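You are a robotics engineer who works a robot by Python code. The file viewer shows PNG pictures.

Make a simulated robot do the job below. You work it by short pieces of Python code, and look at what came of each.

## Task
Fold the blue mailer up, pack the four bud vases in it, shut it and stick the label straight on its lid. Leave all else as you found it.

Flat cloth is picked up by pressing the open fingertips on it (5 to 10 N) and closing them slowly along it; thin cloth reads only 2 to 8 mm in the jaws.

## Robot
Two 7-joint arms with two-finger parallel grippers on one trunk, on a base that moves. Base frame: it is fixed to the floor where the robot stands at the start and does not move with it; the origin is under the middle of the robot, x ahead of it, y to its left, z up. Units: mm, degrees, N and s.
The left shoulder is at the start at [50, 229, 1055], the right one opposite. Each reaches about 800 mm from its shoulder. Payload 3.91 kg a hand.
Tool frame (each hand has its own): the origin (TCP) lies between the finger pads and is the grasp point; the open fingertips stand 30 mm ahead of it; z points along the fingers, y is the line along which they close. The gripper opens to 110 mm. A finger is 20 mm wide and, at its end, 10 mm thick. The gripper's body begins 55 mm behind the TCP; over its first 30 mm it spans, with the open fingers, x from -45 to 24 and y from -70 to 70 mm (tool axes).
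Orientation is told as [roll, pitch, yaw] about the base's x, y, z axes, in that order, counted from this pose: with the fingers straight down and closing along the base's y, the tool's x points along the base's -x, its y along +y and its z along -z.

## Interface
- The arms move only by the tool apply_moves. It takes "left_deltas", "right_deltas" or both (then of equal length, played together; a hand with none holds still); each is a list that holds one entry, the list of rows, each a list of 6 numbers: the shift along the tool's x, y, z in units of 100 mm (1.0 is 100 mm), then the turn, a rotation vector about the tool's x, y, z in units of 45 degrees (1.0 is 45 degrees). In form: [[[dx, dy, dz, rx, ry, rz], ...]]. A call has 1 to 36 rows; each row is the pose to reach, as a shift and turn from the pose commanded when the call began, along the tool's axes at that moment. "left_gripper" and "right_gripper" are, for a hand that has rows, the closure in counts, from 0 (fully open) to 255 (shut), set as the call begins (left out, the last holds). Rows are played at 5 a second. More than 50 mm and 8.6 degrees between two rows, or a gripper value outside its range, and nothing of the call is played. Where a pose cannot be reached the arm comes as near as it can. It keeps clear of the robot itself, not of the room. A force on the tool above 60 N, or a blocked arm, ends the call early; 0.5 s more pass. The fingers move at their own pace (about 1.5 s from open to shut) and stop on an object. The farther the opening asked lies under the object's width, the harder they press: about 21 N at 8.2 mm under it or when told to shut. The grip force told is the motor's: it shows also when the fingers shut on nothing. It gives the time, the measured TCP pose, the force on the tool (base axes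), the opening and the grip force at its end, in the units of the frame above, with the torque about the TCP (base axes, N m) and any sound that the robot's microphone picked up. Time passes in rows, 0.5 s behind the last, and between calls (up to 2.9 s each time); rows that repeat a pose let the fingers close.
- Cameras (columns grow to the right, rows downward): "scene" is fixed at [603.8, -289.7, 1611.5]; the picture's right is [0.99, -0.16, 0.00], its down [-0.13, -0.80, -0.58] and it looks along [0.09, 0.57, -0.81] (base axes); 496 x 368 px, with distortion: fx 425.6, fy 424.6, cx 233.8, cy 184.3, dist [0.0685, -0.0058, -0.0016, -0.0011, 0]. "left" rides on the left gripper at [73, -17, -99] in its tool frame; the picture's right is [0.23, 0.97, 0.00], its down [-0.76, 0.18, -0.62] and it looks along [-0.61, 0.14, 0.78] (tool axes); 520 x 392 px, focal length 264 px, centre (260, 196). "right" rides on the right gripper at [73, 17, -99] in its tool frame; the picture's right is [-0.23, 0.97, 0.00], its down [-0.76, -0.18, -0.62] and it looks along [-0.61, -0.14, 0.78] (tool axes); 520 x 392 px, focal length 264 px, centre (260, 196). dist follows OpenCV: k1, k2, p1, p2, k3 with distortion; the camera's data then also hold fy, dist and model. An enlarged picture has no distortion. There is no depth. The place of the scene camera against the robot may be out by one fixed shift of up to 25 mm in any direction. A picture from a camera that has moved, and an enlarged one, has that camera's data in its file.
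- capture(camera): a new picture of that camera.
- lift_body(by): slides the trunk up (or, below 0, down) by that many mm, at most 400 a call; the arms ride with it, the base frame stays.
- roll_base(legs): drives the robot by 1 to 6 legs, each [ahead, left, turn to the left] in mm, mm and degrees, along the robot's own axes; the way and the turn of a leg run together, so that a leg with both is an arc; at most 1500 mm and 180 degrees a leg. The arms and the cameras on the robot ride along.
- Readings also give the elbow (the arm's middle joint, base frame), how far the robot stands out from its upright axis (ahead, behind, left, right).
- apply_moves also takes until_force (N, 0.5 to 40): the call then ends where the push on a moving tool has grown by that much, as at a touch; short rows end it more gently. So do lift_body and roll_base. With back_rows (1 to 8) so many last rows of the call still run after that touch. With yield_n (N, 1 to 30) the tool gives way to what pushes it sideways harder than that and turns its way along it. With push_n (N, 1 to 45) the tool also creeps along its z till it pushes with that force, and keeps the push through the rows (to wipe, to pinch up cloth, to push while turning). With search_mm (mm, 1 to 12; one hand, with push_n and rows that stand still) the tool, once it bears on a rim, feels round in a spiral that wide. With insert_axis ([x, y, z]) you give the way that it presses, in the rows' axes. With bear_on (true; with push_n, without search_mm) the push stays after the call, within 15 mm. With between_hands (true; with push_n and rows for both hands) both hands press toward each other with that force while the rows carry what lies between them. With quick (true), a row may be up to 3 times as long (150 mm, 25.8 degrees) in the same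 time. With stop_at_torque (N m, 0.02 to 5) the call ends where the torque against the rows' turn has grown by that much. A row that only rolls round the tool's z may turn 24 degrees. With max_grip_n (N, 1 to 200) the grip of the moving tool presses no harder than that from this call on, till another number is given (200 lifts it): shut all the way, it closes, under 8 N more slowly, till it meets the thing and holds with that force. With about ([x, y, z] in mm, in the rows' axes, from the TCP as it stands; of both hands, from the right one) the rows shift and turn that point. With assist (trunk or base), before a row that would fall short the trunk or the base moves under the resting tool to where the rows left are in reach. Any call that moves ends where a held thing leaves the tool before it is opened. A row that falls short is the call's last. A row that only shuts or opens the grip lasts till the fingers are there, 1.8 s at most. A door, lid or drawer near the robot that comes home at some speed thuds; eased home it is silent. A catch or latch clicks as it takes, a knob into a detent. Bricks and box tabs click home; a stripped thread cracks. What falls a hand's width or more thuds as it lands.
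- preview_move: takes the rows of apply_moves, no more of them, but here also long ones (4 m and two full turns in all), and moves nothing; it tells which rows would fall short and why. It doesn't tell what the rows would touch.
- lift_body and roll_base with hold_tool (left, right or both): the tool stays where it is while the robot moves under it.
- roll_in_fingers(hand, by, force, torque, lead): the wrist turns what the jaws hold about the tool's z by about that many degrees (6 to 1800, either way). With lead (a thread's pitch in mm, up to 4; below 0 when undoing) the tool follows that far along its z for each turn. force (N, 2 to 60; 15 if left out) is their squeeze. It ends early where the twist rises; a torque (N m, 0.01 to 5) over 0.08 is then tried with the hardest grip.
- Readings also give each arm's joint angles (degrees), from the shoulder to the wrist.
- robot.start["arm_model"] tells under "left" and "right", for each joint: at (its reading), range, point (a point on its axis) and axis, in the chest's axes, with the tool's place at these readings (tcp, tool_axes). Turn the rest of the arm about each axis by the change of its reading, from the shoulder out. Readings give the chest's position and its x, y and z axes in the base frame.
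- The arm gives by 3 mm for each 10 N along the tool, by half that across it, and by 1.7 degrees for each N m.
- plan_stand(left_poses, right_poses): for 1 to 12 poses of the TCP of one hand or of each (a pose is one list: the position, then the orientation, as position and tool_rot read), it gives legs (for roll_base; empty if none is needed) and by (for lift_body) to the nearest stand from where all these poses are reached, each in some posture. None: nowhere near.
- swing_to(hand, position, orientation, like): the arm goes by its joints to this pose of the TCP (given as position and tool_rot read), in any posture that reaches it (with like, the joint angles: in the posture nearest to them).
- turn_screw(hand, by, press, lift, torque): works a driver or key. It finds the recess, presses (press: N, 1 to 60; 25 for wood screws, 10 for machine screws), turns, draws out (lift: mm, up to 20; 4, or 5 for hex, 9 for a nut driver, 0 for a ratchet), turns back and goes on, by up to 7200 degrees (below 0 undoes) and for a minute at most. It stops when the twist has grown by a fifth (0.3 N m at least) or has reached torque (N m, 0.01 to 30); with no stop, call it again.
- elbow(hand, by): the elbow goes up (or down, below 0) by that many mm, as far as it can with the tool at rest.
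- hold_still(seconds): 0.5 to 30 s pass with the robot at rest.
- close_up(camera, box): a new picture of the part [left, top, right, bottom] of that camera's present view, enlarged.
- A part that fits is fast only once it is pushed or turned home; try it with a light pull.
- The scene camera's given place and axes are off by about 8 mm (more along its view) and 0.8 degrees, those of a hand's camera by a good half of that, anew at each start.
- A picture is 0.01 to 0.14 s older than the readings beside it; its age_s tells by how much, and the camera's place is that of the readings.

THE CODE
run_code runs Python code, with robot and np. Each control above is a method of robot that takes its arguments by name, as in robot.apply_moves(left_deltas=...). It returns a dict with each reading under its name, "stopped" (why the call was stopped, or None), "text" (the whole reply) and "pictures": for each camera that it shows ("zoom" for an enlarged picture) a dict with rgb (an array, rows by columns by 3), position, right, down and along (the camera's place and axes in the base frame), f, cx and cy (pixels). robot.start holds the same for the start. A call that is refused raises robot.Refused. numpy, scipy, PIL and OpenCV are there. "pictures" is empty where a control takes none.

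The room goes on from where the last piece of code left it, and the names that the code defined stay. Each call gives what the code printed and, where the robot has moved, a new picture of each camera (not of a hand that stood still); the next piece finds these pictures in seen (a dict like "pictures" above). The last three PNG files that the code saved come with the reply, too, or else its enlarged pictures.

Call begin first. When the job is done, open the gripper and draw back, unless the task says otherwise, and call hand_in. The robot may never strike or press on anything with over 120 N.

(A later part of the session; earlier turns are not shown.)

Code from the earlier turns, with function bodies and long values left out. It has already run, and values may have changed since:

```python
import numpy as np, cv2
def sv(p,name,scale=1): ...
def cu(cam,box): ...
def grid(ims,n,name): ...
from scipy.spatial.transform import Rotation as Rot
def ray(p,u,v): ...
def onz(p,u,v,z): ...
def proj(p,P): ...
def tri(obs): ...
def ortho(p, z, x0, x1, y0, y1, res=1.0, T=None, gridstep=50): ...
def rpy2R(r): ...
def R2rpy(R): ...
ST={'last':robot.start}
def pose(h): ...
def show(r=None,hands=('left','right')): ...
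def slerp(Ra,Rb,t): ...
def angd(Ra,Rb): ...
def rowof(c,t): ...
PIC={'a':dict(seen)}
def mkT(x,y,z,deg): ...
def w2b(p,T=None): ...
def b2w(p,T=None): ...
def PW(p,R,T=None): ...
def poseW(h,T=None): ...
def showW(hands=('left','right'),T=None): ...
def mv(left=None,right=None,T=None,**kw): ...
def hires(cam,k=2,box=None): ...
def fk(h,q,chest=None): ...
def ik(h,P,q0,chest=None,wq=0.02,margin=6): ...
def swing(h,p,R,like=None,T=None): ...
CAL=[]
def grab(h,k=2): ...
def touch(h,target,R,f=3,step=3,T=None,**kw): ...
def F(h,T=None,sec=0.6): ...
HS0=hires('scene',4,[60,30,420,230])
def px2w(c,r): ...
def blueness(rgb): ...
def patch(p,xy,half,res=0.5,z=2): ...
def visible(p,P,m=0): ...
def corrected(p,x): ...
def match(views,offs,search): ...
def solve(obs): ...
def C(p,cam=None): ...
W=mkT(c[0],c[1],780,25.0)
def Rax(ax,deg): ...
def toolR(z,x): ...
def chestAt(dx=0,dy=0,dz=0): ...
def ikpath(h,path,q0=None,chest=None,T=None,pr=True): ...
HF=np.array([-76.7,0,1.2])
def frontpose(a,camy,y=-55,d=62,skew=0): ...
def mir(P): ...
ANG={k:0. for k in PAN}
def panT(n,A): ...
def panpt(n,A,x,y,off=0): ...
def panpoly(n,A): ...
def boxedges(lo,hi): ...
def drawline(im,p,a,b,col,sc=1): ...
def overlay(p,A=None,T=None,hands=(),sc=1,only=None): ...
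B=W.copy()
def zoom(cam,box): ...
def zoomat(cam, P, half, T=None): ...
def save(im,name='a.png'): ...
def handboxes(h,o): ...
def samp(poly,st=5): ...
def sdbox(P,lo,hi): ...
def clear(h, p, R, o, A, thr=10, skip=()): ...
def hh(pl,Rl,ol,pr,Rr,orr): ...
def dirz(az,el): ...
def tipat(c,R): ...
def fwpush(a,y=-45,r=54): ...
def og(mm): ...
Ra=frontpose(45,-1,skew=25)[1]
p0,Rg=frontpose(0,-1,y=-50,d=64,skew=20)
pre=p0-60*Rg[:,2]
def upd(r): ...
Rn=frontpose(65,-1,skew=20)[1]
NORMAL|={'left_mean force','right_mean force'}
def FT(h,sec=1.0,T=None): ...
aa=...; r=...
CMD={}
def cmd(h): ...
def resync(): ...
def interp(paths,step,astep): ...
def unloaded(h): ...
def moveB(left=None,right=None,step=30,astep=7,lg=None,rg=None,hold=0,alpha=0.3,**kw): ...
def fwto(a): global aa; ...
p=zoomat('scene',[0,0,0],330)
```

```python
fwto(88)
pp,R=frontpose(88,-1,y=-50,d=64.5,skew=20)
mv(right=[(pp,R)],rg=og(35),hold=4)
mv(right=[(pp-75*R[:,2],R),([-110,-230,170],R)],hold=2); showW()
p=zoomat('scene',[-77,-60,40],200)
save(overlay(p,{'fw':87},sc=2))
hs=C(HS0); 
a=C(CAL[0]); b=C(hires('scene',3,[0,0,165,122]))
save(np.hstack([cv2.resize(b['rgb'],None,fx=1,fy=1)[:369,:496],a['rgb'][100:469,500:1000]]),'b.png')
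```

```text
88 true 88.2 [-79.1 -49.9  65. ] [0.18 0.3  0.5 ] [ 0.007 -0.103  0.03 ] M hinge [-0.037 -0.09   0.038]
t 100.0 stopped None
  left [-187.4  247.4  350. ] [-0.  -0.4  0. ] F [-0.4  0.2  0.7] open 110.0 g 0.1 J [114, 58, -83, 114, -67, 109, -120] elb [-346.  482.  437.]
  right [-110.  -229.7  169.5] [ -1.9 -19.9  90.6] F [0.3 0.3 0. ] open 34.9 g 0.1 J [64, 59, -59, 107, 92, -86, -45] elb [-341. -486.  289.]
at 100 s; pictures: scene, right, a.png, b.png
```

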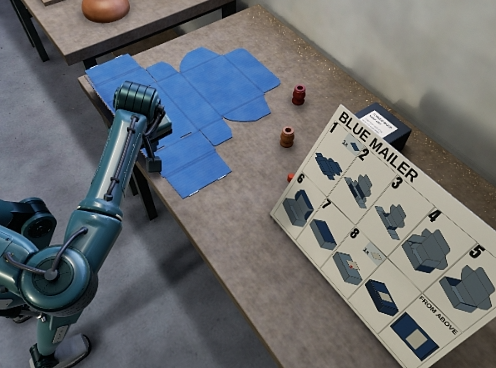

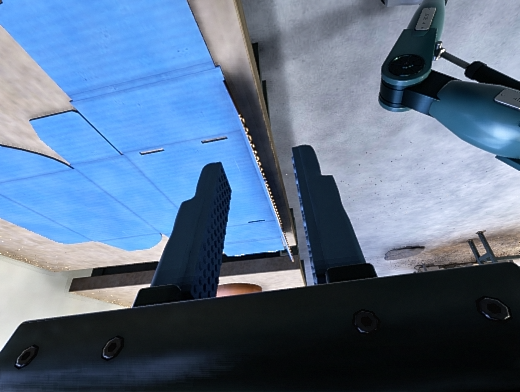

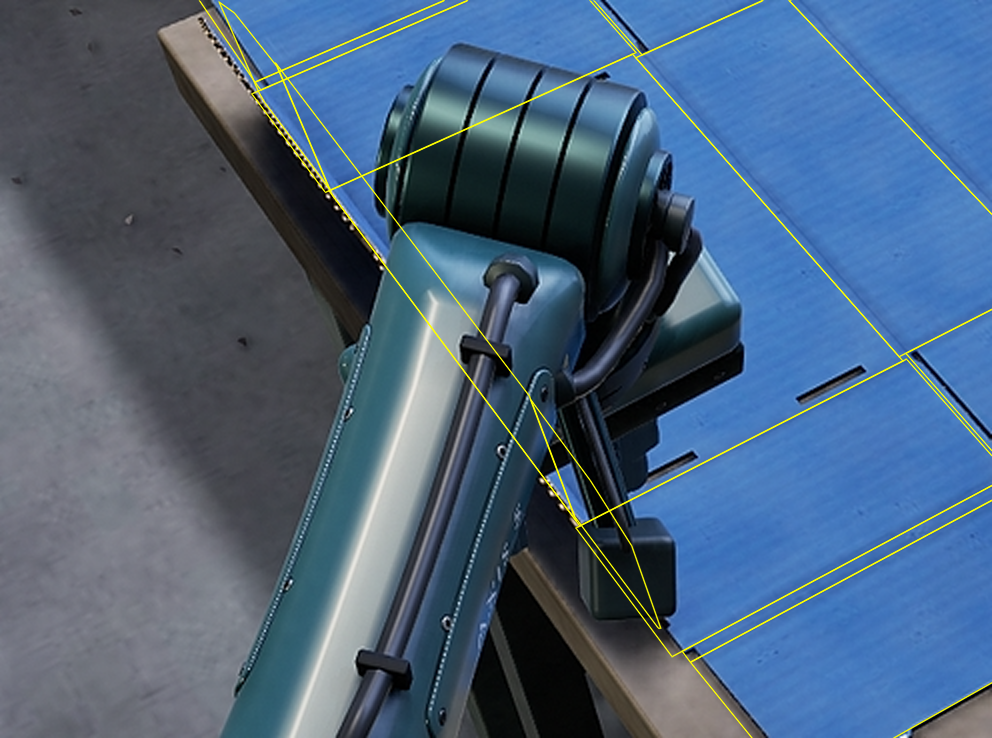

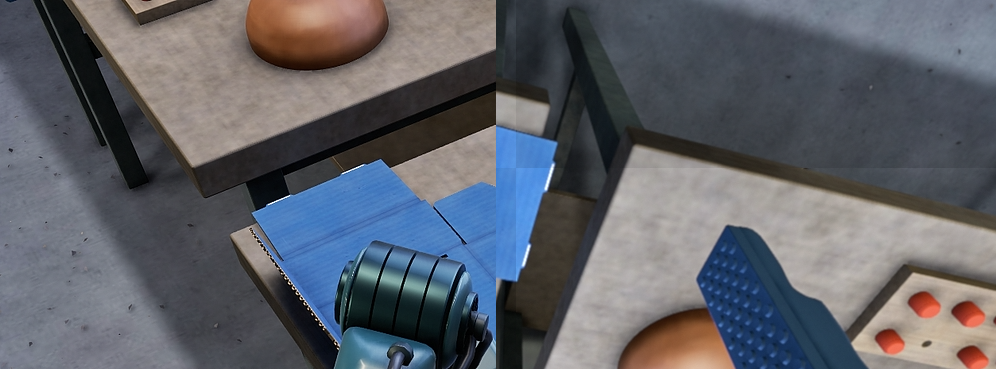

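```python
X,e=tri([(b,192,169),(a,634-496+500,143+100)]); print('neighbour corner',b2w(X).round(0),e)
def multi(p,name,vals,A,sc=1,extra=(),T=None):
    im=np.ascontiguousarray(p['rgb']).astype(np.uint8).copy()
    if sc!=1: im=cv2.resize(im,None,fx=sc,fy=sc,interpolation=cv2.INTER_CUBIC)
    cols=[(255,0,0),(255,255,0),(0,255,0),(255,0,255),(255,255,255)]
    for v,c in zip(vals,cols):
        A2=dict(A); A2[name]=v
        for n in (name,)+tuple(extra):
            P=w2b(panpoly(n,A2),B if T is None else T)
            for i in range(len(P)): drawline(im,p,P[i-1],P[i],c,sc)
    return im
p1=zoomat('right',[-90,-120,50],110); p2=zoomat('left',[-90,100,50],160)
save(np.hstack([multi(p1,'fw',[65,70,75],{},1.6,('efr',)),multi(p2,'fw',[65,70,75],{},1.6,('efl',))]))
```

```text
neighbour corner [-96. 329.  36.] [0.7, 0.7]
at 100 s; pictures: a.png
```

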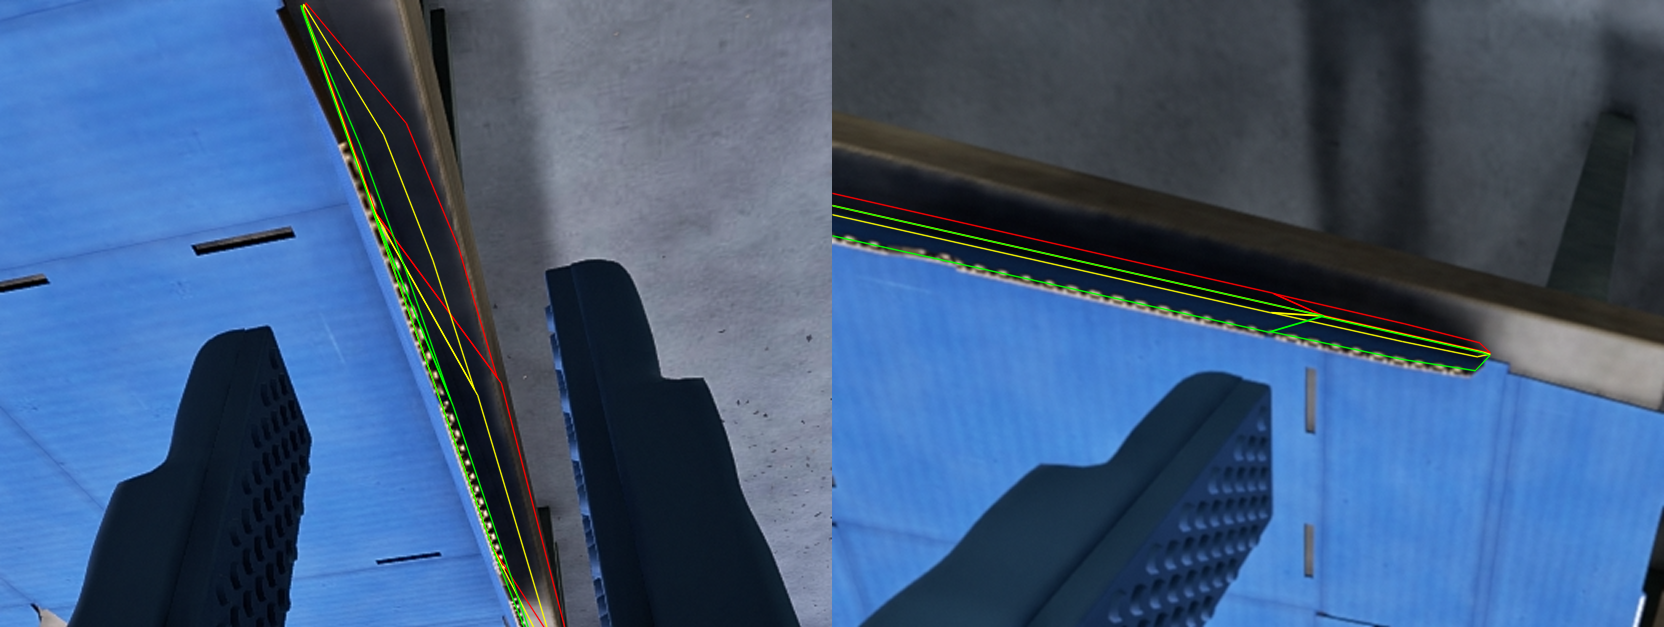

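```python
Rw=toolR(dirz(-72,36),[0,0,1])
def bwpush(a,x=245,y=158,R=None):
    R=Rw if R is None else R
    return tipat(panpt('wl',{'bw':a},x,y,-14),R),R
path=[bwpush(a) for a in (10,20,40,60,80,100,125)]
for (p,R),a in zip(path,(16,25,43,62,80,100,125)): print(a,p.round(0),clear('left',p,R,0,{'fw':88,'bw':a}),hh(p,R,0,np.array([-10,-40,32]),[0,0,0],0))
for q0 in ([90,30,-85,60,-90,40,60],[90,30,-85,60,90,-40,-120]):
    ikpath('left',path,q0=q0,chest=chestAt(dx=140))
def frontpose(a,camy=-1,y=-50,d=64.5,skew=20):
    Rr=Rax('y',a); return HF+Rr@np.array([-d,y,0]), Rr@Rax('z',skew)@toolR([1,0,0],[0,camy,0])
print('right'); ikpath('right',[frontpose(a,y=-35,d=58,skew=10) for a in (75,90,122)]+[([-10,-40,32],rpy2R([0,0,0])),([-10,-40,32],rpy2R([0,0,90]))],chest=chestAt(dx=140))
```

```text
16 [240. 173.  28.] {'fin+:wl': -3.3, 'fin-:wl': 1.7, 'tip+:table': 2.7, 'tip-:table': 2.7} (212.6, 'body', 'body')
25 [235. 173.  57.] {'fin+:wl': -5.5, 'fin-:wl': 0.1} (208.9, 'body', 'body')
43 [210. 173. 110.] {'tip+:wl': 4.7, 'fin+:wl': -7.8, 'fin-:wl': -1.6} (193.0, 'body', 'body')
62 [168. 173. 152.] {'tip+:wl': 3.2, 'fin+:wl': -8.6, 'fin-:wl': 0.5} (178.8, 'body', 'body')
80 [115. 173. 176.] {'tip+:wl': -0.3, 'tip-:wl': 9.0, 'fin+:wl': -8.7, 'fin-:wl': 2.1} (151.5, 'tip+', 'body')
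100 [ 56. 173. 181.] {'tip+:wl': -0.3, 'tip-:wl': 8.2, 'fin+:wl': -6.5, 'fin-:wl': 6.9} (121.8, 'tip+', 'body')
125 [-13. 173. 159.] {'tip+:wl': -1.0, 'tip-:wl': 5.4, 'fin+:wl': -2.5, 'fin-:wl': 7.6} (111.6, 'tip+', 'body')
   [240 173  28] [ 63  17 -57  21 -65  66 -93] err 0.1 elb [-93. 304. 233.] wr [192. 320. 140.]
   [235 173  57] [ 62  24 -58  36 -66  64 -83] err 0.0 elb [-106.  339.  231.] wr [187. 320. 169.]
   [210 173 110] [ 61  34 -59  58 -68  61 -69] err 0.0 elb [-129.  390.  241.] wr [162. 320. 222.]
   [168 173 152] [ 60  44 -59  76 -69  59 -58] err 0.0 elb [-158.  433.  253.] wr [121. 320. 263.]
   [115 173 176] [ 58  53 -59  93 -70  55 -49] err 0.0 elb [-193.  468.  265.] wr [ 67. 320. 288.]
   [ 56 173 181] [ 55  63 -59 108 -71  50 -44] err 0.0 elb [-233.  497.  278.] wr [  9. 320. 293.]
   [-13 173 159] [ 48  73 -61 122 -72  40 -43] err 0.0 elb [-282.  521.  297.] wr [-61. 320. 271.]
   [240 173  28] [  76   15 -141   21   22   61 -107] err 0.1 elb [-76. 297. 274.] wr [192. 320. 140.]
   [235 173  57] [  85   20 -141   36   21   55 -107] err 0.0 elb [-74. 325. 318.] wr [187. 320. 169.]
   [210 173 110] [  97   29 -141   58   16   47 -105] err 0.0 elb [-89. 367. 380.] wr [162. 320. 222.]
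   [168 173 152] [ 107   37 -141   76   10   39 -101] err 0.0 elb [-120.  407.  422.] wr [121. 320. 263.]
   [115 173 176] [ 115   46 -141   93    0   32  -94] err 0.0 elb [-159.  446.  440.] wr [ 67. 320. 288.]
   [ 56 173 181] [ 119   56 -141  108  -15   26  -83] err 0.0 elb [-201.  481.  436.] wr [  9. 320. 293.]
   [-13 173 159] [ 118   68 -141  122  -37   21  -69] err 0.0 elb [-248.  512.  406.] wr [-61. 320. 271.]
right
   [-92 -35  57] [ 49  29 -78 128  41 -93  -2] err 0.0 elb [-150. -363.  179.] wr [-140.  -68.  238.]
   [-77 -35  59] [ 50  28 -71 118  60 -94  -9] err 0.0 elb [-142. -355.  184.] wr [-77. -68. 246.]
   [-46 -35  50] [  51   18  -62   86   85 -105  -24] err 0.0 elb [-126. -308.  178.] wr [ 53. -68. 209.]
   [-10 -40  32] [  41   14  -56   99   43 -109   62] err 0.0 elb [-156. -289.  138.] wr [-10. -40. 222.]
   [-10 -40  32] [  52   20  -70   99   55 -100  -19] err 0.0 elb [-125. -315.  182.] wr [-10. -40. 222.]
at 100 s; pictures: none, as the robot has not moved
```

```python
s0=C(PIC['b']['scene'],'scene')
print('wheel',b2w(onz(s0,80,350,70)).round(0))
l0=C(robot.start['pictures']['left'],'left')
print('leg feet',b2w(onz(l0,332,55,0)).round(0),b2w(onz(l0,380,45,0)).round(0))
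print('chest',b2w(ST['last']['chest position']).round(0))
mv(left=[([-230,200,300],[0,45,0])],hold=2)
p=hires('left',1); save(np.hstack([overlay(C(p),sc=1.5),ortho(C(p),-720,-800.,100.,-400.,500.,900/588,T=W,gridstep=100)[:588]]))
```

```text
wheel [-501. -165. -710.]
leg feet [ -38.  226. -780.] [ -36.  390. -780.]
chest [-555.   -0.  360.]
at 102 s; pictures: scene, left, a.png
```

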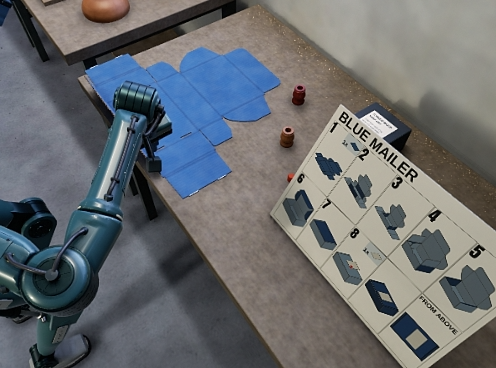

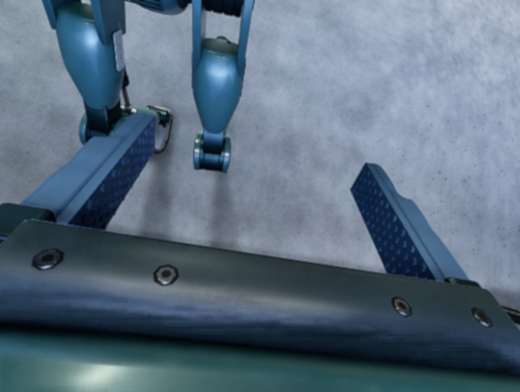

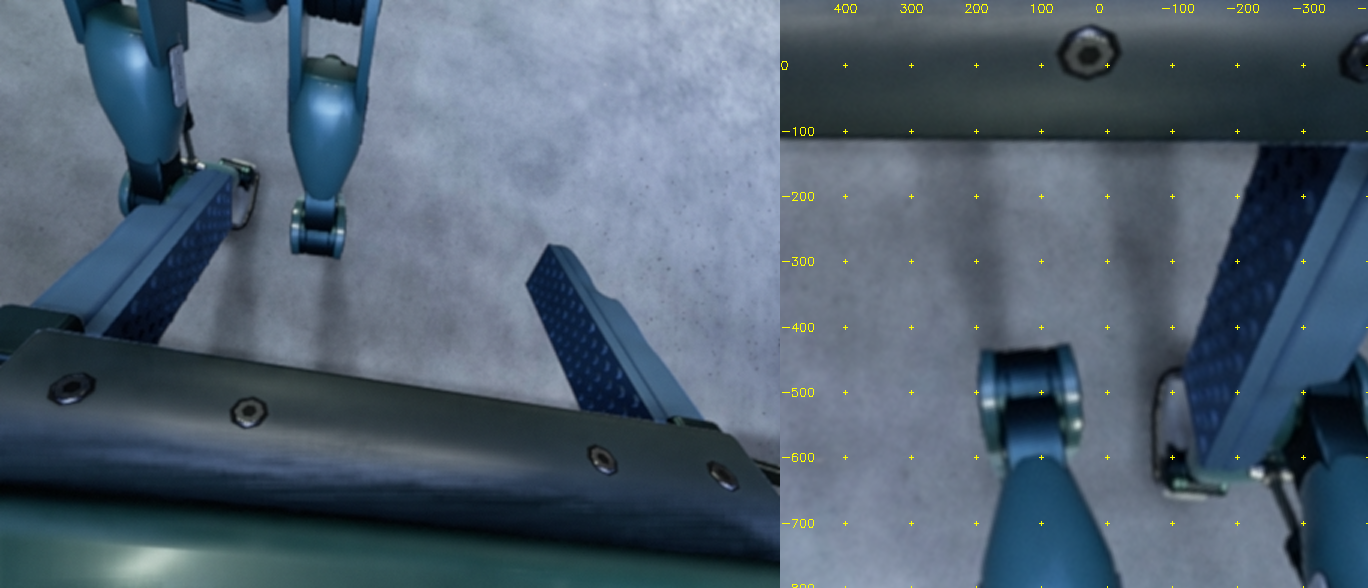

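```python
mv(left=[([-170,260,260],[0,0,30])])
r=upd(robot.roll_base(legs=[[150,0,0]])); resync(); showW()
mv(left=[([120,290,200],slerp(poseW('left')[1],Rw,0.7))],right=[([-90,-120,170],frontpose(78,skew=10)[1])],hold=2); showW()
p1=zoomat('right',[-80,0,50],130)
save(multi(p1,'fw',[70,75,80],{},1.6,('efr',)))
```

```text
t 105.5 stopped None
  left [-20.7 258.8 259.5] [ 0.   0.3 30. ] F [-0.3  1.1  0.2] open 110.0 g 0.2 J [118, 61, -105, 118, -74, 92, -96] elb [-210.  493.  431.]
  right [  39.8 -228.4  170.5] [ -1.9 -19.9  90.6] F [0.3 0.4 0.1] open 34.9 g 0.0 J [64, 59, -59, 107, 93, -86, -45] elb [-191. -483.  290.]
t 108.5 stopped None
  left [117.7 290.9 200.2] [-10.5  38.2  78.4] F [ 0.9 -0.5  0.3] open 110.0 g 0.1 J [98, 59, -105, 78, -46, 71, -89] elb [-182.  486.  378.]
  right [ -88.5 -120.6  170.1] [-12.4  -9.9  92. ] F [-0.4 -0.4  0.2] open 34.9 g 0.0 J [66, 47, -67, 142, 72, -95, -2] elb [-146. -445.  278.]
at 109 s; pictures: scene, right, left, a.png
```

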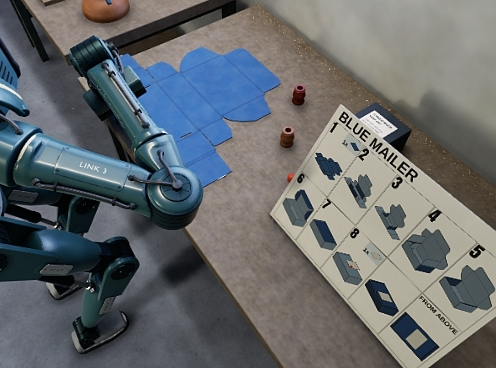

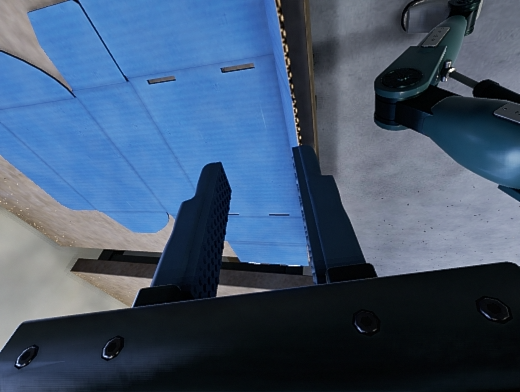

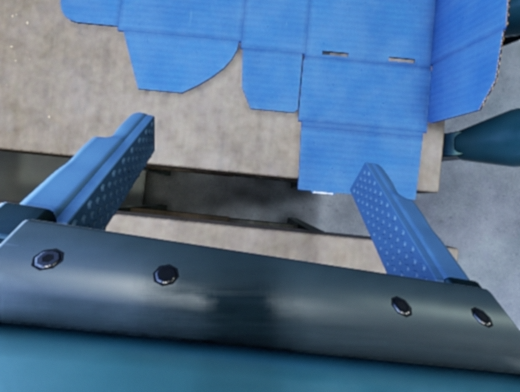

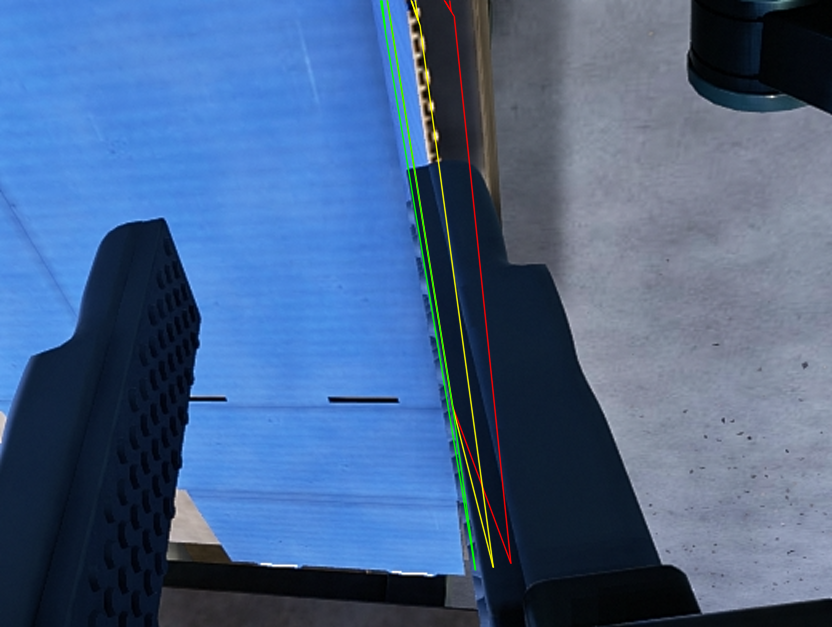

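```python
HF=np.array([-76.0,0,1.2])
GP=dict(y=-35,d=58.5,skew=10)
pp,R=frontpose(75,**GP)
mv(right=[(pp-60*R[:,2],R)],rg=og(35),step=20); showW(('right',))
mv(right=[(pp,R)],step=10,hold=2,until_force=5); showW(('right',))
mv(right=[(pp,R)],rg=255,max_grip_n=200,hold=5); showW(('right',)); aa=75
def fwto(a):
    global aa
    n=int(np.ceil(abs(a-aa)/3)); r=mv(right=[frontpose(x,**GP) for x in np.linspace(aa,a,n+1)[1:]],hold=1); aa=a
    f,t=FT('right'); pp,R=poseW('right')
    print(a,'true',round(np.degrees(np.arctan2(R[0,1],R[2,1]))%180,1),pp.round(1),f,t,'M hinge',(t+np.cross((pp-HF)/1000,f)).round(3))
for a in (100,121,100,88): fwto(a)
p=zoomat('left',[0,100,0],330)
save(overlay(p,{'fw':88},sc=2))
```

```text
t 110.1 stopped None
  right [-105.1  -44.7  113.1] [-15.2  -9.4  92.4] F [-0.5  0.   0. ] open 34.9 g 0.0 J [61, 30, -80, 137, 52, -98, 8] elb [-108. -366.  224.]
t 113.2 stopped None
  right [-92.4 -35.2  57.6] [-15.2  -9.5  92.5] F [ 0.2 -0.8  0. ] open 34.9 g 0.1 J [56, 30, -86, 130, 44, -90, 5] elb [-120. -365.  203.]
t 114.4 stopped None
  right [-90.7 -34.4  57. ] [-15.4  -9.5  92.5] F [1.9 0.5 1.7] open 2.4 g 21.2 J [57, 30, -86, 130, 43, -90, 5] elb [-120. -368.  204.]
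100 true 99.9 [-65.8 -34.3  59.8] [0.11 0.54 2.56] [-0.189 -0.121  0.   ] M hinge [-0.308 -0.141  0.009]
121 true 121.0 [-45.5 -34.8  52.2] [0.04 0.71 2.57] [-0.233 -0.145  0.07 ] M hinge [-0.359 -0.221  0.093]
100 true 99.9 [-64.7 -35.7  59.4] [0.15 0.48 2.9 ] [-0.172 -0.085  0.   ] M hinge [-0.303 -0.109  0.011]
88 true 87.8 [-78.5 -34.5  60.6] [-0.26 -0.25  2.81] [-0.023  0.022 -0.02 ] M hinge [-0.105  0.014 -0.028]
at 126 s; pictures: scene, right, a.png
```

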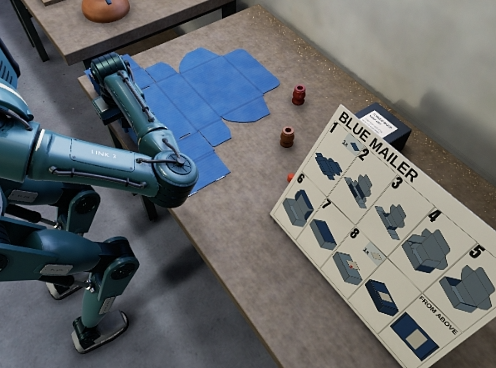

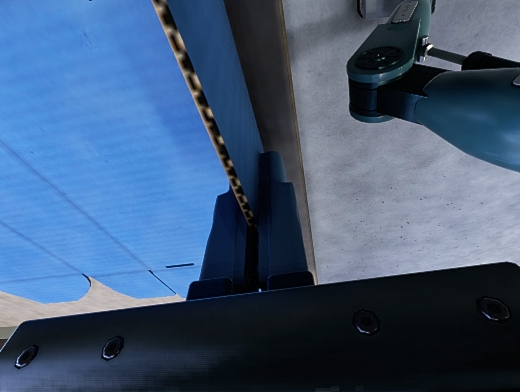

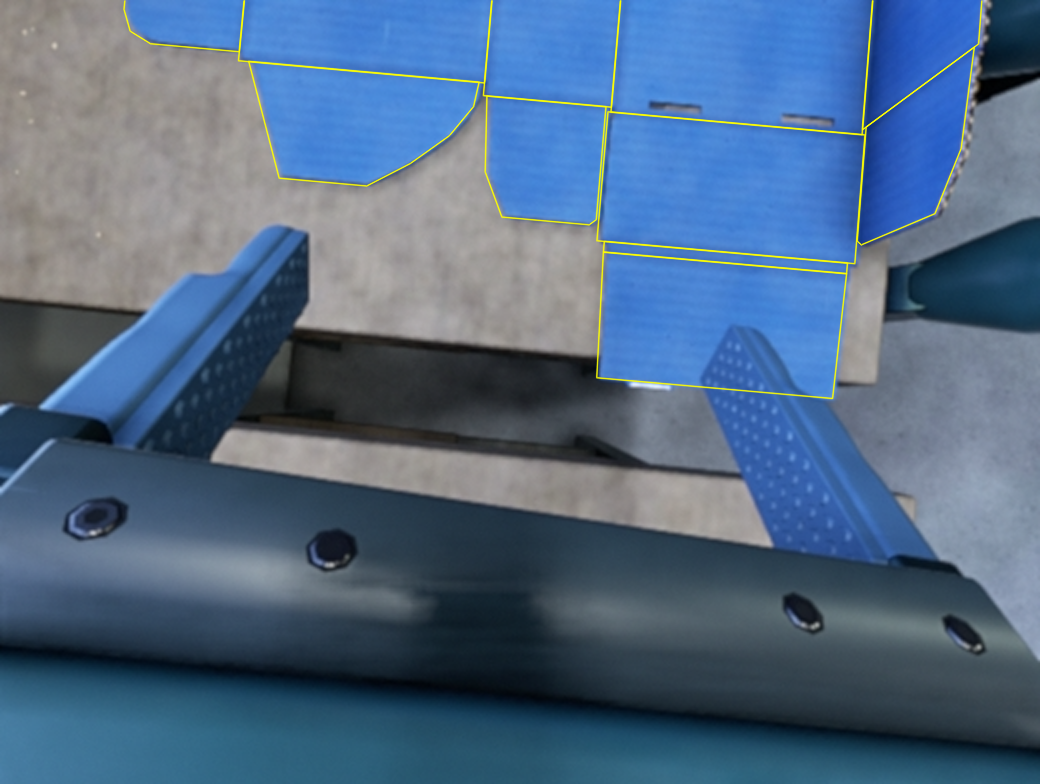

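```python
pw0=tipat([238,158,14],Rw)
ppre=tipat([226,200,16],Rw)
print(clear('left',ppre,Rw,0,{'fw':88}))
mv(left=[(ppre+[0,20,80],Rw)],lg=255,step=25); 
mv(left=[(ppre,Rw)],step=12,hold=1,until_force=5); showW(('left',))
def tilt(r,a=88,lift=0):
    pp,R=frontpose(a,**GP); c=np.array([0,-279,0.]); Rr=Rax('x',r)
    return c+Rr@(pp-c)+[0,0,lift],Rr@R
mv(right=[tilt(x) for x in np.linspace(0,8,11)[1:]],hold=1); showW(('right',)); print(FT('right'))
p=zoomat('left',[230,150,30],200)
p2=zoomat('scene',[230,60,30],250)
save(np.hstack([overlay(p,sc=1.6)[:590],overlay(p2,{'fw':88},sc=1.6)]))
```

```text
{'tip+:table': 2.0, 'tip-:table': 2.0}
t 131.2 stopped None
  left [220.4 215.6  28. ] [  0.2  53.8 108.3] F [-0.1 -0.3  0. ] open 0.2 g 16.3 J [69, 32, -94, 39, -29, 56, -96] elb [-105.  376.  259.]
t 133.6 stopped None
  right [-78.2 -46.5  92.1] [ -2.1 -17.9  90.5] F [0.3 0.5 0.2] open 2.4 g 21.4 J [58, 37, -75, 127, 66, -83, -6] elb [-130. -397.  223.]
(array([-0.29,  0.17, -0.44]), array([-0.117,  0.01 ,  0.02 ]))
at 135 s; pictures: scene, right, left, a.png
```

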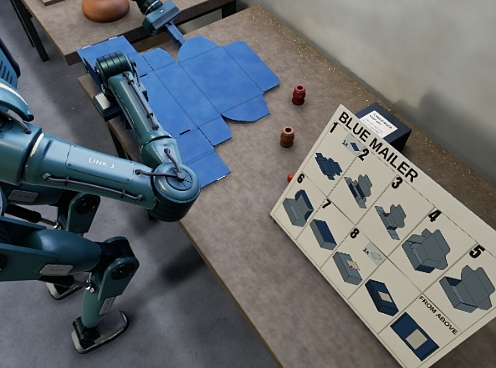

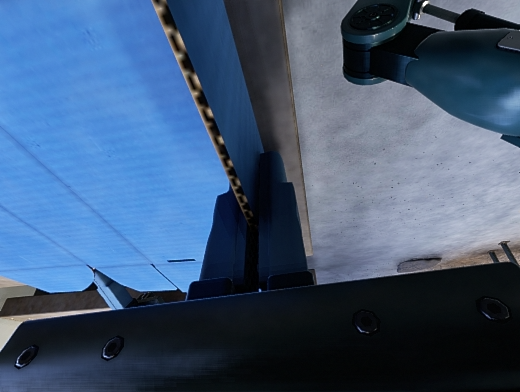

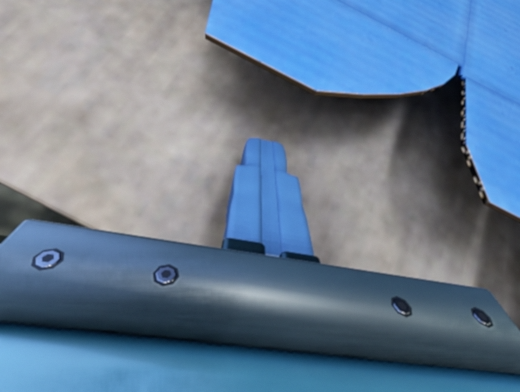

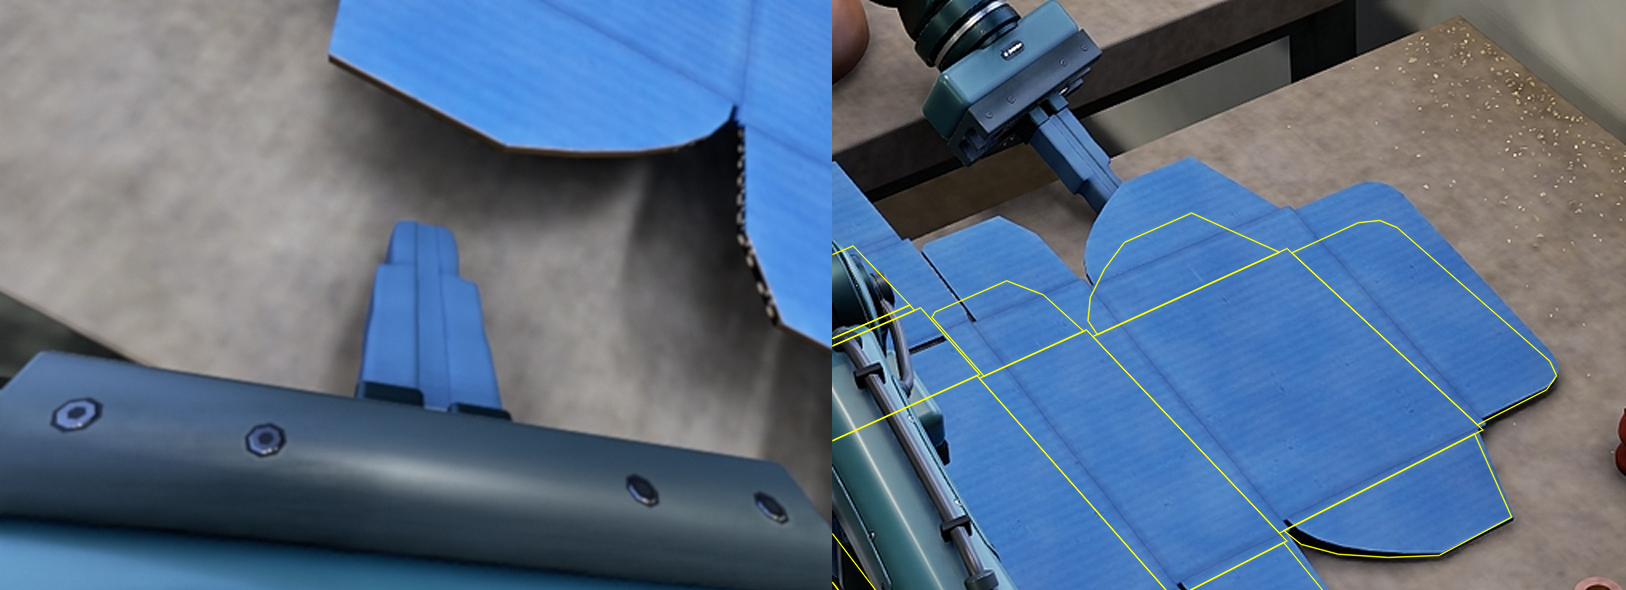

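```python
X,e=tri([(p,331/1.6,56/1.6),(p2,356/1.6,158/1.6)]); print(b2w(X).round(1),e)
hgt=b2w(X)[2]
pw0=tipat([240,156,15],Rw)
if hgt>42:
    mv(left=[(pw0,Rw)],step=8,hold=1,until_force=4); showW(('left',))
    mv(right=[tilt(x) for x in np.linspace(8,0.3,11)[1:]],hold=1); showW(); print(FT('right'),FT('left'))
p=zoomat('left',[230,150,30],200)
p2=zoomat('scene',[230,60,30],250)
save(np.hstack([overlay(p,sc=1.6)[:590],overlay(p2,{'fw':88},sc=1.6)]))
```

```text
[272.5 173.8  44.7] [0.7, 0.7]
t 136.9 stopped None
  left [235.7 170.4  27. ] [ -0.3  54.2 107.9] F [-0.5  0.1 -0.1] open 0.2 g 16.8 J [69, 26, -93, 35, -30, 54, -94] elb [-89. 348. 254.]
t 139.3 stopped None
  left [235.7 171.   26.9] [ -0.3  54.3 107.8] F [ 0.   0.  -0.3] open 0.2 g 16.6 J [69, 26, -93, 36, -30, 54, -94] elb [-89. 348. 254.]
  right [-77.9 -36.7  59.8] [ -2.1 -10.3  90.3] F [ 0.5 -1.5 -0.4] open 2.4 g 21.1 J [58, 30, -80, 122, 61, -88, -3] elb [-116. -367.  213.]
(array([ 0.19, -0.92,  0.24]), array([ 0.06 , -0.061, -0.29 ])) (array([ 0.32,  1.21, -0.47]), array([-0.013, -0.005, -0.02 ]))
at 141 s; pictures: scene, right, left, a.png
```

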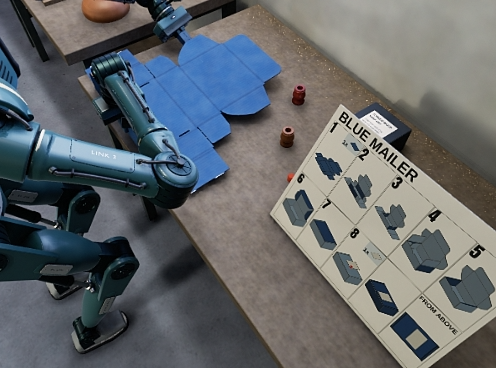

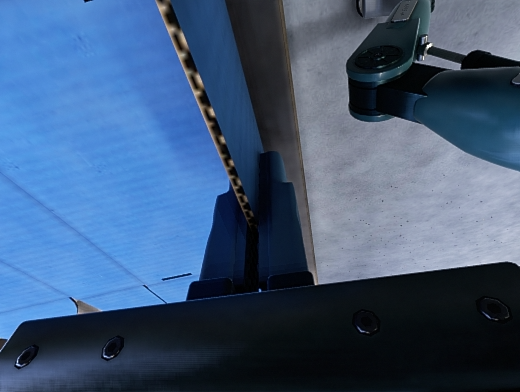

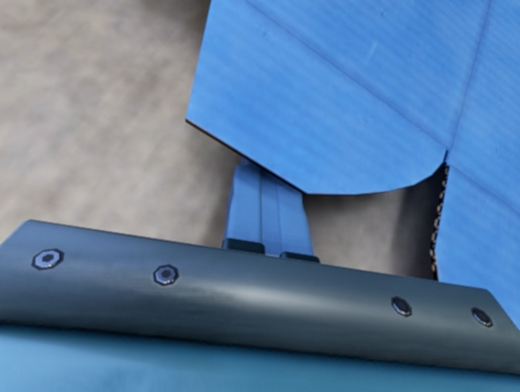

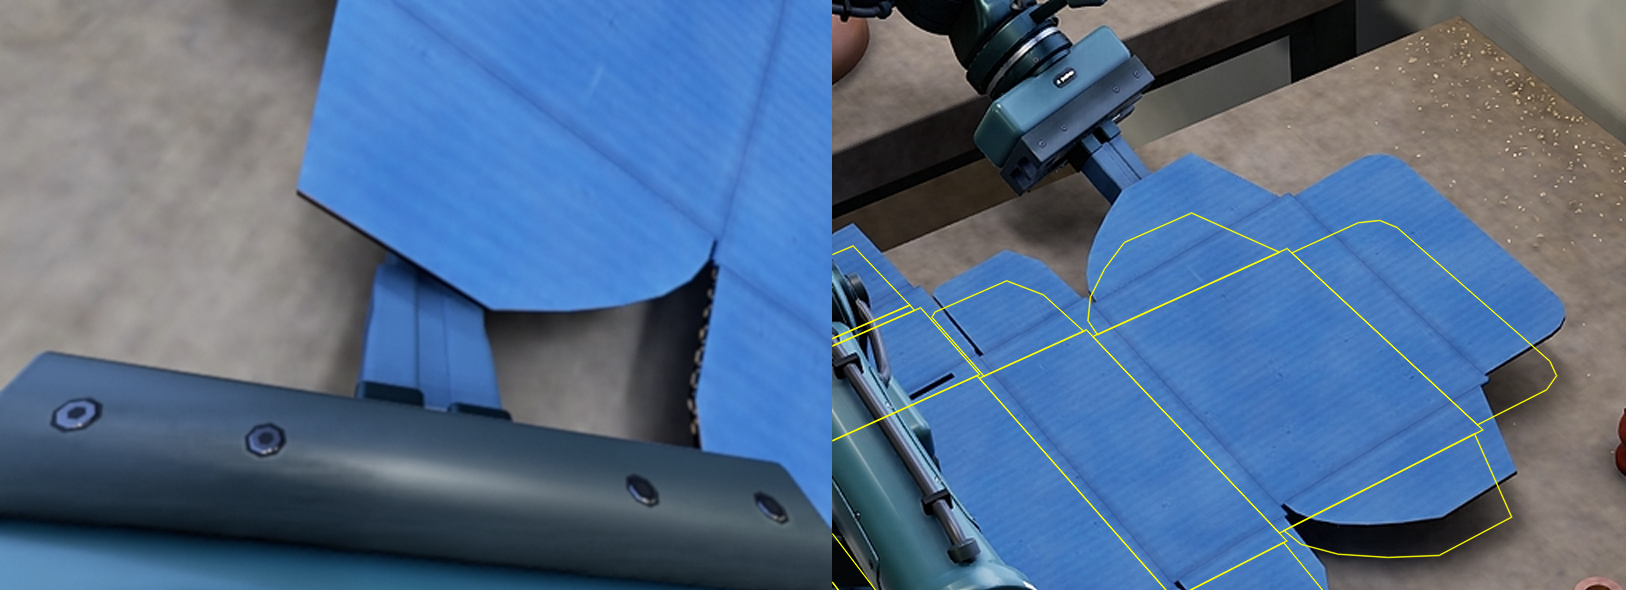

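```python
Rw=toolR(dirz(-74,22),[0,0,1])
pw1=tipat([240,151,31],Rw)
print(clear('left',pw1,Rw,0,{'fw':88,'bw':17}))
mv(left=[(pw1,Rw)],step=3,astep=2,hold=1); showW(('left',))
pp,R=poseW('right')
mv(right=[(pp,R)],rg=og(30),hold=4)
mv(right=[(pp-62*R[:,2],R)],step=15,hold=1); showW()
p=zoomat('left',[230,150,30],200)
p2=zoomat('scene',[130,60,30],300)
save(np.hstack([overlay(p,sc=1.6)[:590],overlay(p2,{'fw':88},sc=1.6)]))
```

```text
{'tip+:wl': 3.1, 'tip-:wl': 5.2, 'fin+:wl': -8.0, 'fin-:wl': -3.7}
t 143.5 stopped None
  left [234.3 171.3  39. ] [ -0.6  68.3 105.2] F [-0.1  1.5 -0.9] open 0.2 g 16.3 J [64, 20, -83, 20, -22, 68, -108] elb [-87. 319. 230.]
t 145.9 stopped None
  left [234.4 171.   39.1] [ -0.6  68.2 105.2] F [-0.3  0.3 -1.6] open 0.2 g 16.3 J [64, 20, -83, 20, -22, 68, -108] elb [-86. 318. 229.]
  right [-80.4 -47.5 121.1] [ -2.1 -10.2  90.4] F [0.1 0.7 0.3] open 30.7 g 0.0 J [63, 31, -74, 126, 70, -94, -1] elb [-104. -373.  237.]
at 146 s; pictures: scene, right, left, a.png
```

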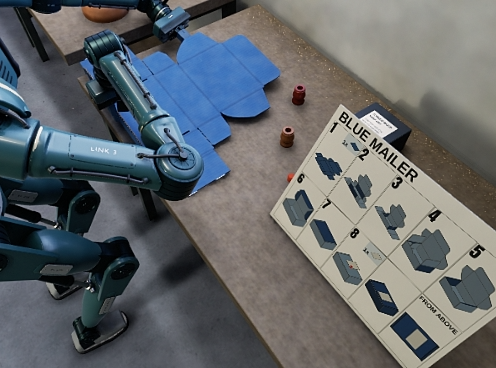

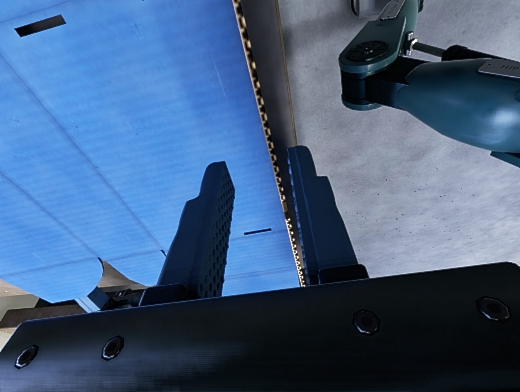

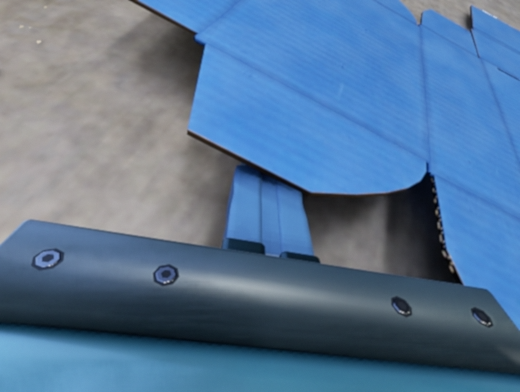

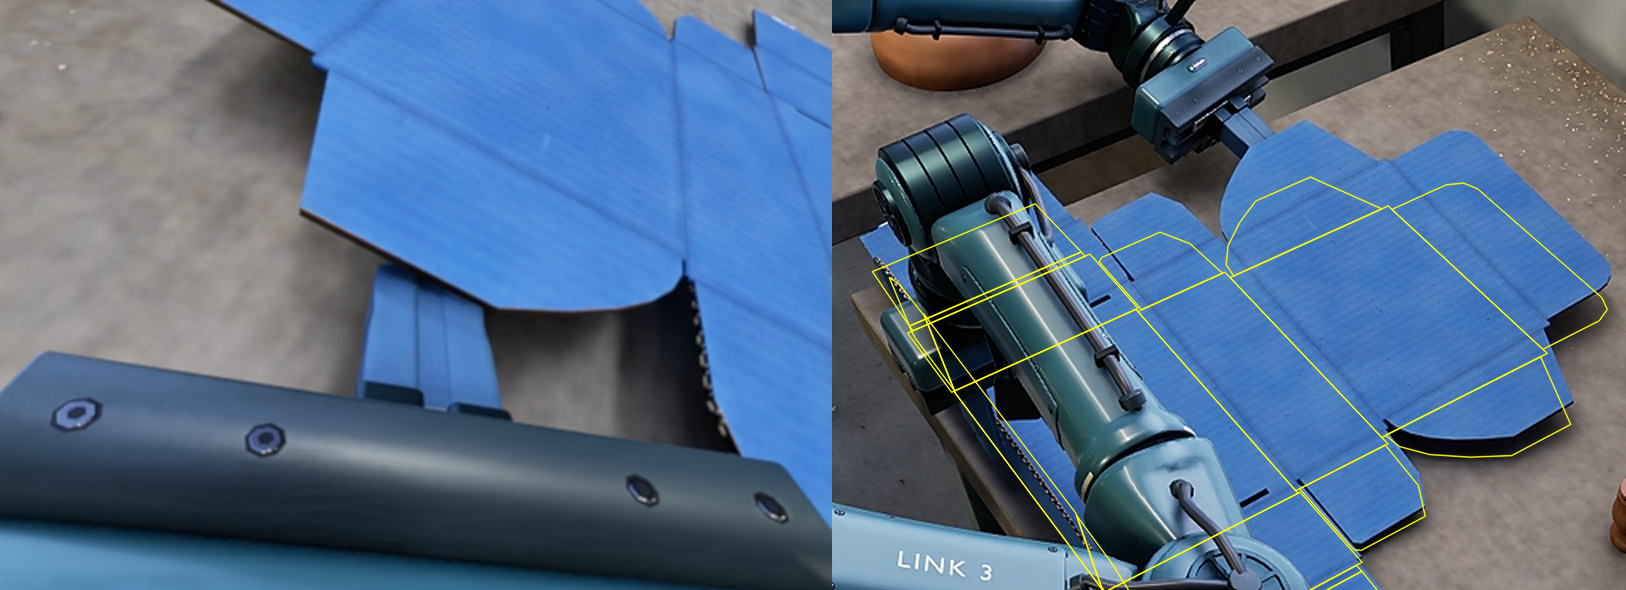

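```python
Rh=rpy2R([0,-8,90])
hp=np.array([-12,0,2.3])-30*Rh[:,2]
print(hp,clear('right',hp,Rh,0,{'fw':88,'bw':92}))
mv(right=[([-40,-25,125],Rh),(hp+[0,0,40],Rh)],rg=255,step=15,hold=1); showW(('right',))
r=mv(right=[(hp+[0,0,-5],Rh)],step=3,until_force=14); showW(); print(FT('right'),FT('left'))
p=zoomat('right',[0,100,0],300)
p2=zoomat('scene',[130,60,30],300)
save(np.hstack([overlay(p,{'fw':88,'bw':18},sc=1.6)[:590],overlay(p2,{'fw':88,'bw':18},sc=1.6)]))
```

```text
[-12.          -4.17519303  32.00804206] {'tip+:floor': -1.2, 'tip-:floor': -1.2, 'body:fw': 2.9, 'tip+:table': 0.9, 'tip-:table': 0.9}
t 148.7 stopped None
  right [-12.1  -5.3  72.9] [ 0.  -8.3 90. ] F [-0.8  0.2  0. ] open 0.0 g 16.9 J [64, 21, -78, 104, 68, -89, -11] elb [ -81. -321.  231.]
  !! stopped in row 16 (right hand): the force on the tool changed by as much as was asked; the commanded pose now lies on the row's line, as far along as the tool got
t 152.7 stopped stopped in row 16 (right hand): the force on the tool changed by as much as was asked; the commanded pose now lies on the row's line, as far along as the tool got
  left [234.4 171.2  39.1] [ -0.7  68.2 105.2] F [ 0.6  0.1 -0.5] open 0.2 g 16.5 J [64, 21, -83, 21, -22, 67, -107] elb [-88. 319. 231.]
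  right [-11.2  -3.7  34.4] [-0.3 -7.7 90. ] F [-0.7 -0.8  3.3] open 0.0 g 17.0 J [61, 21, -81, 101, 64, -86, -12] elb [ -94. -320.  215.]
(array([ 0.95, -0.71,  3.18]), array([-0.053, -0.042,  0.01 ])) (array([-0.41,  0.31, -1.25]), array([-0.04 , -0.015,  0.01 ]))
at 155 s; pictures: scene, right, a.png
```

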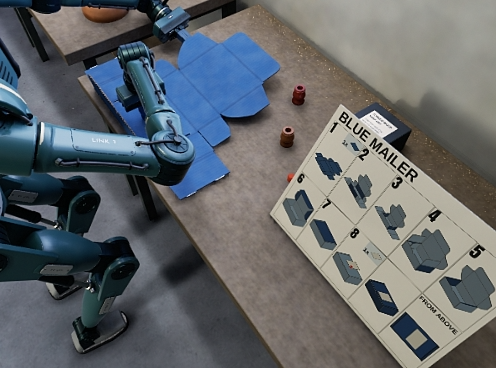

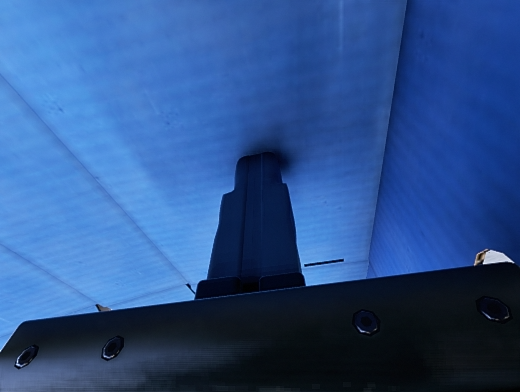

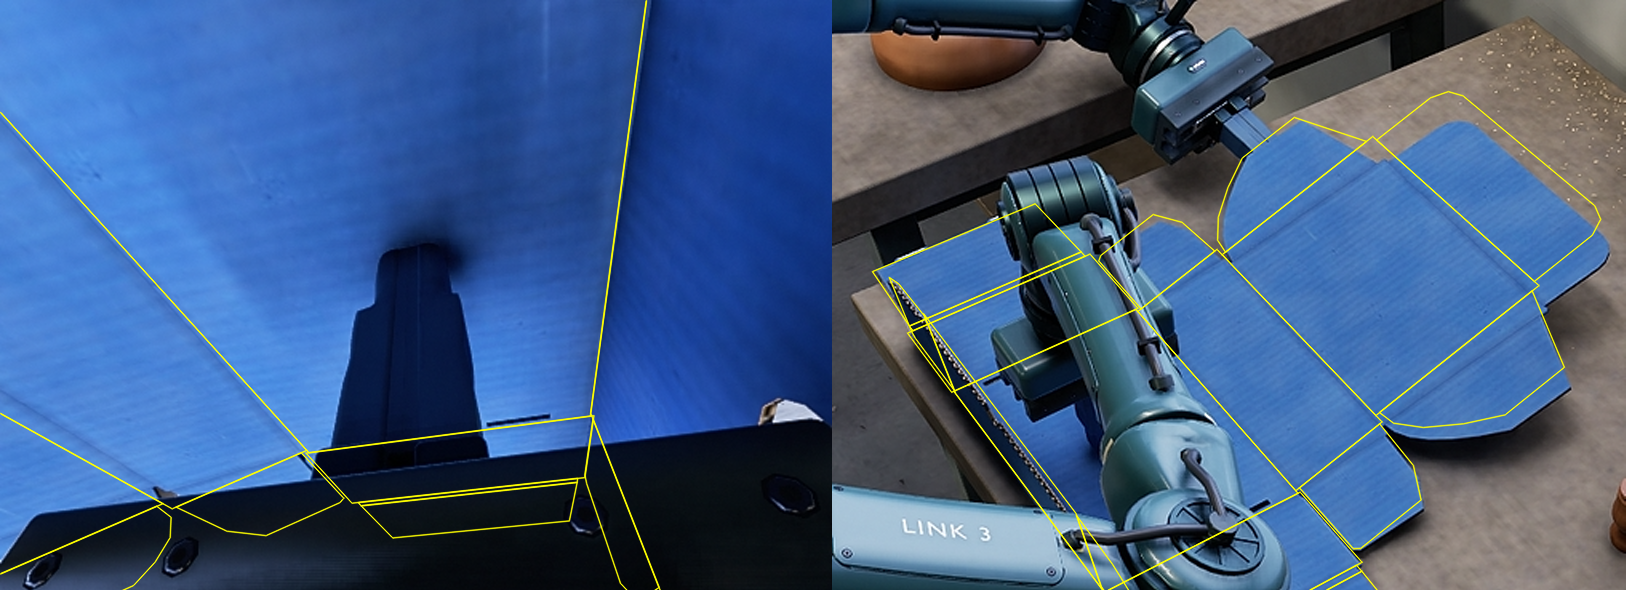

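```python
def bear(h,n=15,rows=5):
    r=upd(robot.apply_moves(**{h+'_deltas':[[[0,0,0,0,0,0]]*rows]},push_n=n,bear_on=True)); CMD[h]=unloaded(h); return r
bear('right'); showW(('right',)); print(FT('right'))
def bwpush(a,x=242,y=150,R=None,off=-17):
    R=Rw if R is None else R
    return tipat(panpt('wl',{'bw':a},x,y,off),R),R
print(bwpush(16)[0],poseW('left')[0])
mv(left=[bwpush(a) for a in np.arange(18,46,3)],hold=1); showW(); print(FT('left'))
p=zoomat('left',[200,150,100],200)
p2=zoomat('scene',[130,60,60],300)
save(np.hstack([overlay(p,sc=1.6)[:590],overlay(p2,{'fw':88,'bw':45},sc=1.6)]))
```

```text
!! right_still pressing with: 15
t 155.9 stopped None
  right [-12.4  -4.1  33.7] [-0.6 -7.7 90. ] F [-0.7 -3.1 14.6] open 0.0 g 16.4 J [61, 21, -81, 101, 64, -86, -12] elb [ -93. -321.  213.]
  !! right_still pressing with: 15
(array([-1.000e-02, -3.850e+00,  1.424e+01]), array([-0.166,  0.022,  0.01 ]))
[235.17106327 167.82532649  37.91353795] [233.8400913  171.04279378  39.1       ]
  !! right_still pressing with: 15
t 159.6 stopped None
  left [199.3 168.6 113.4] [ -0.9  68.1 105.2] F [ 0.7  0.3 -2.6] open 0.2 g 16.8 J [69, 41, -85, 60, -26, 51, -93] elb [-124.  419.  270.]
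  right [-12.3  -4.   33.7] [-0.3 -7.8 90.1] F [-0.8 -3.6 14.2] open 0.0 g 16.7 J [61, 21, -81, 101, 64, -86, -12] elb [ -93. -321.  213.]
  !! right_still pressing with: 15
(array([ 0.81,  0.78, -1.7 ]), array([ 0.018, -0.008,  0.03 ]))
at 161 s; pictures: scene, left, a.png
```

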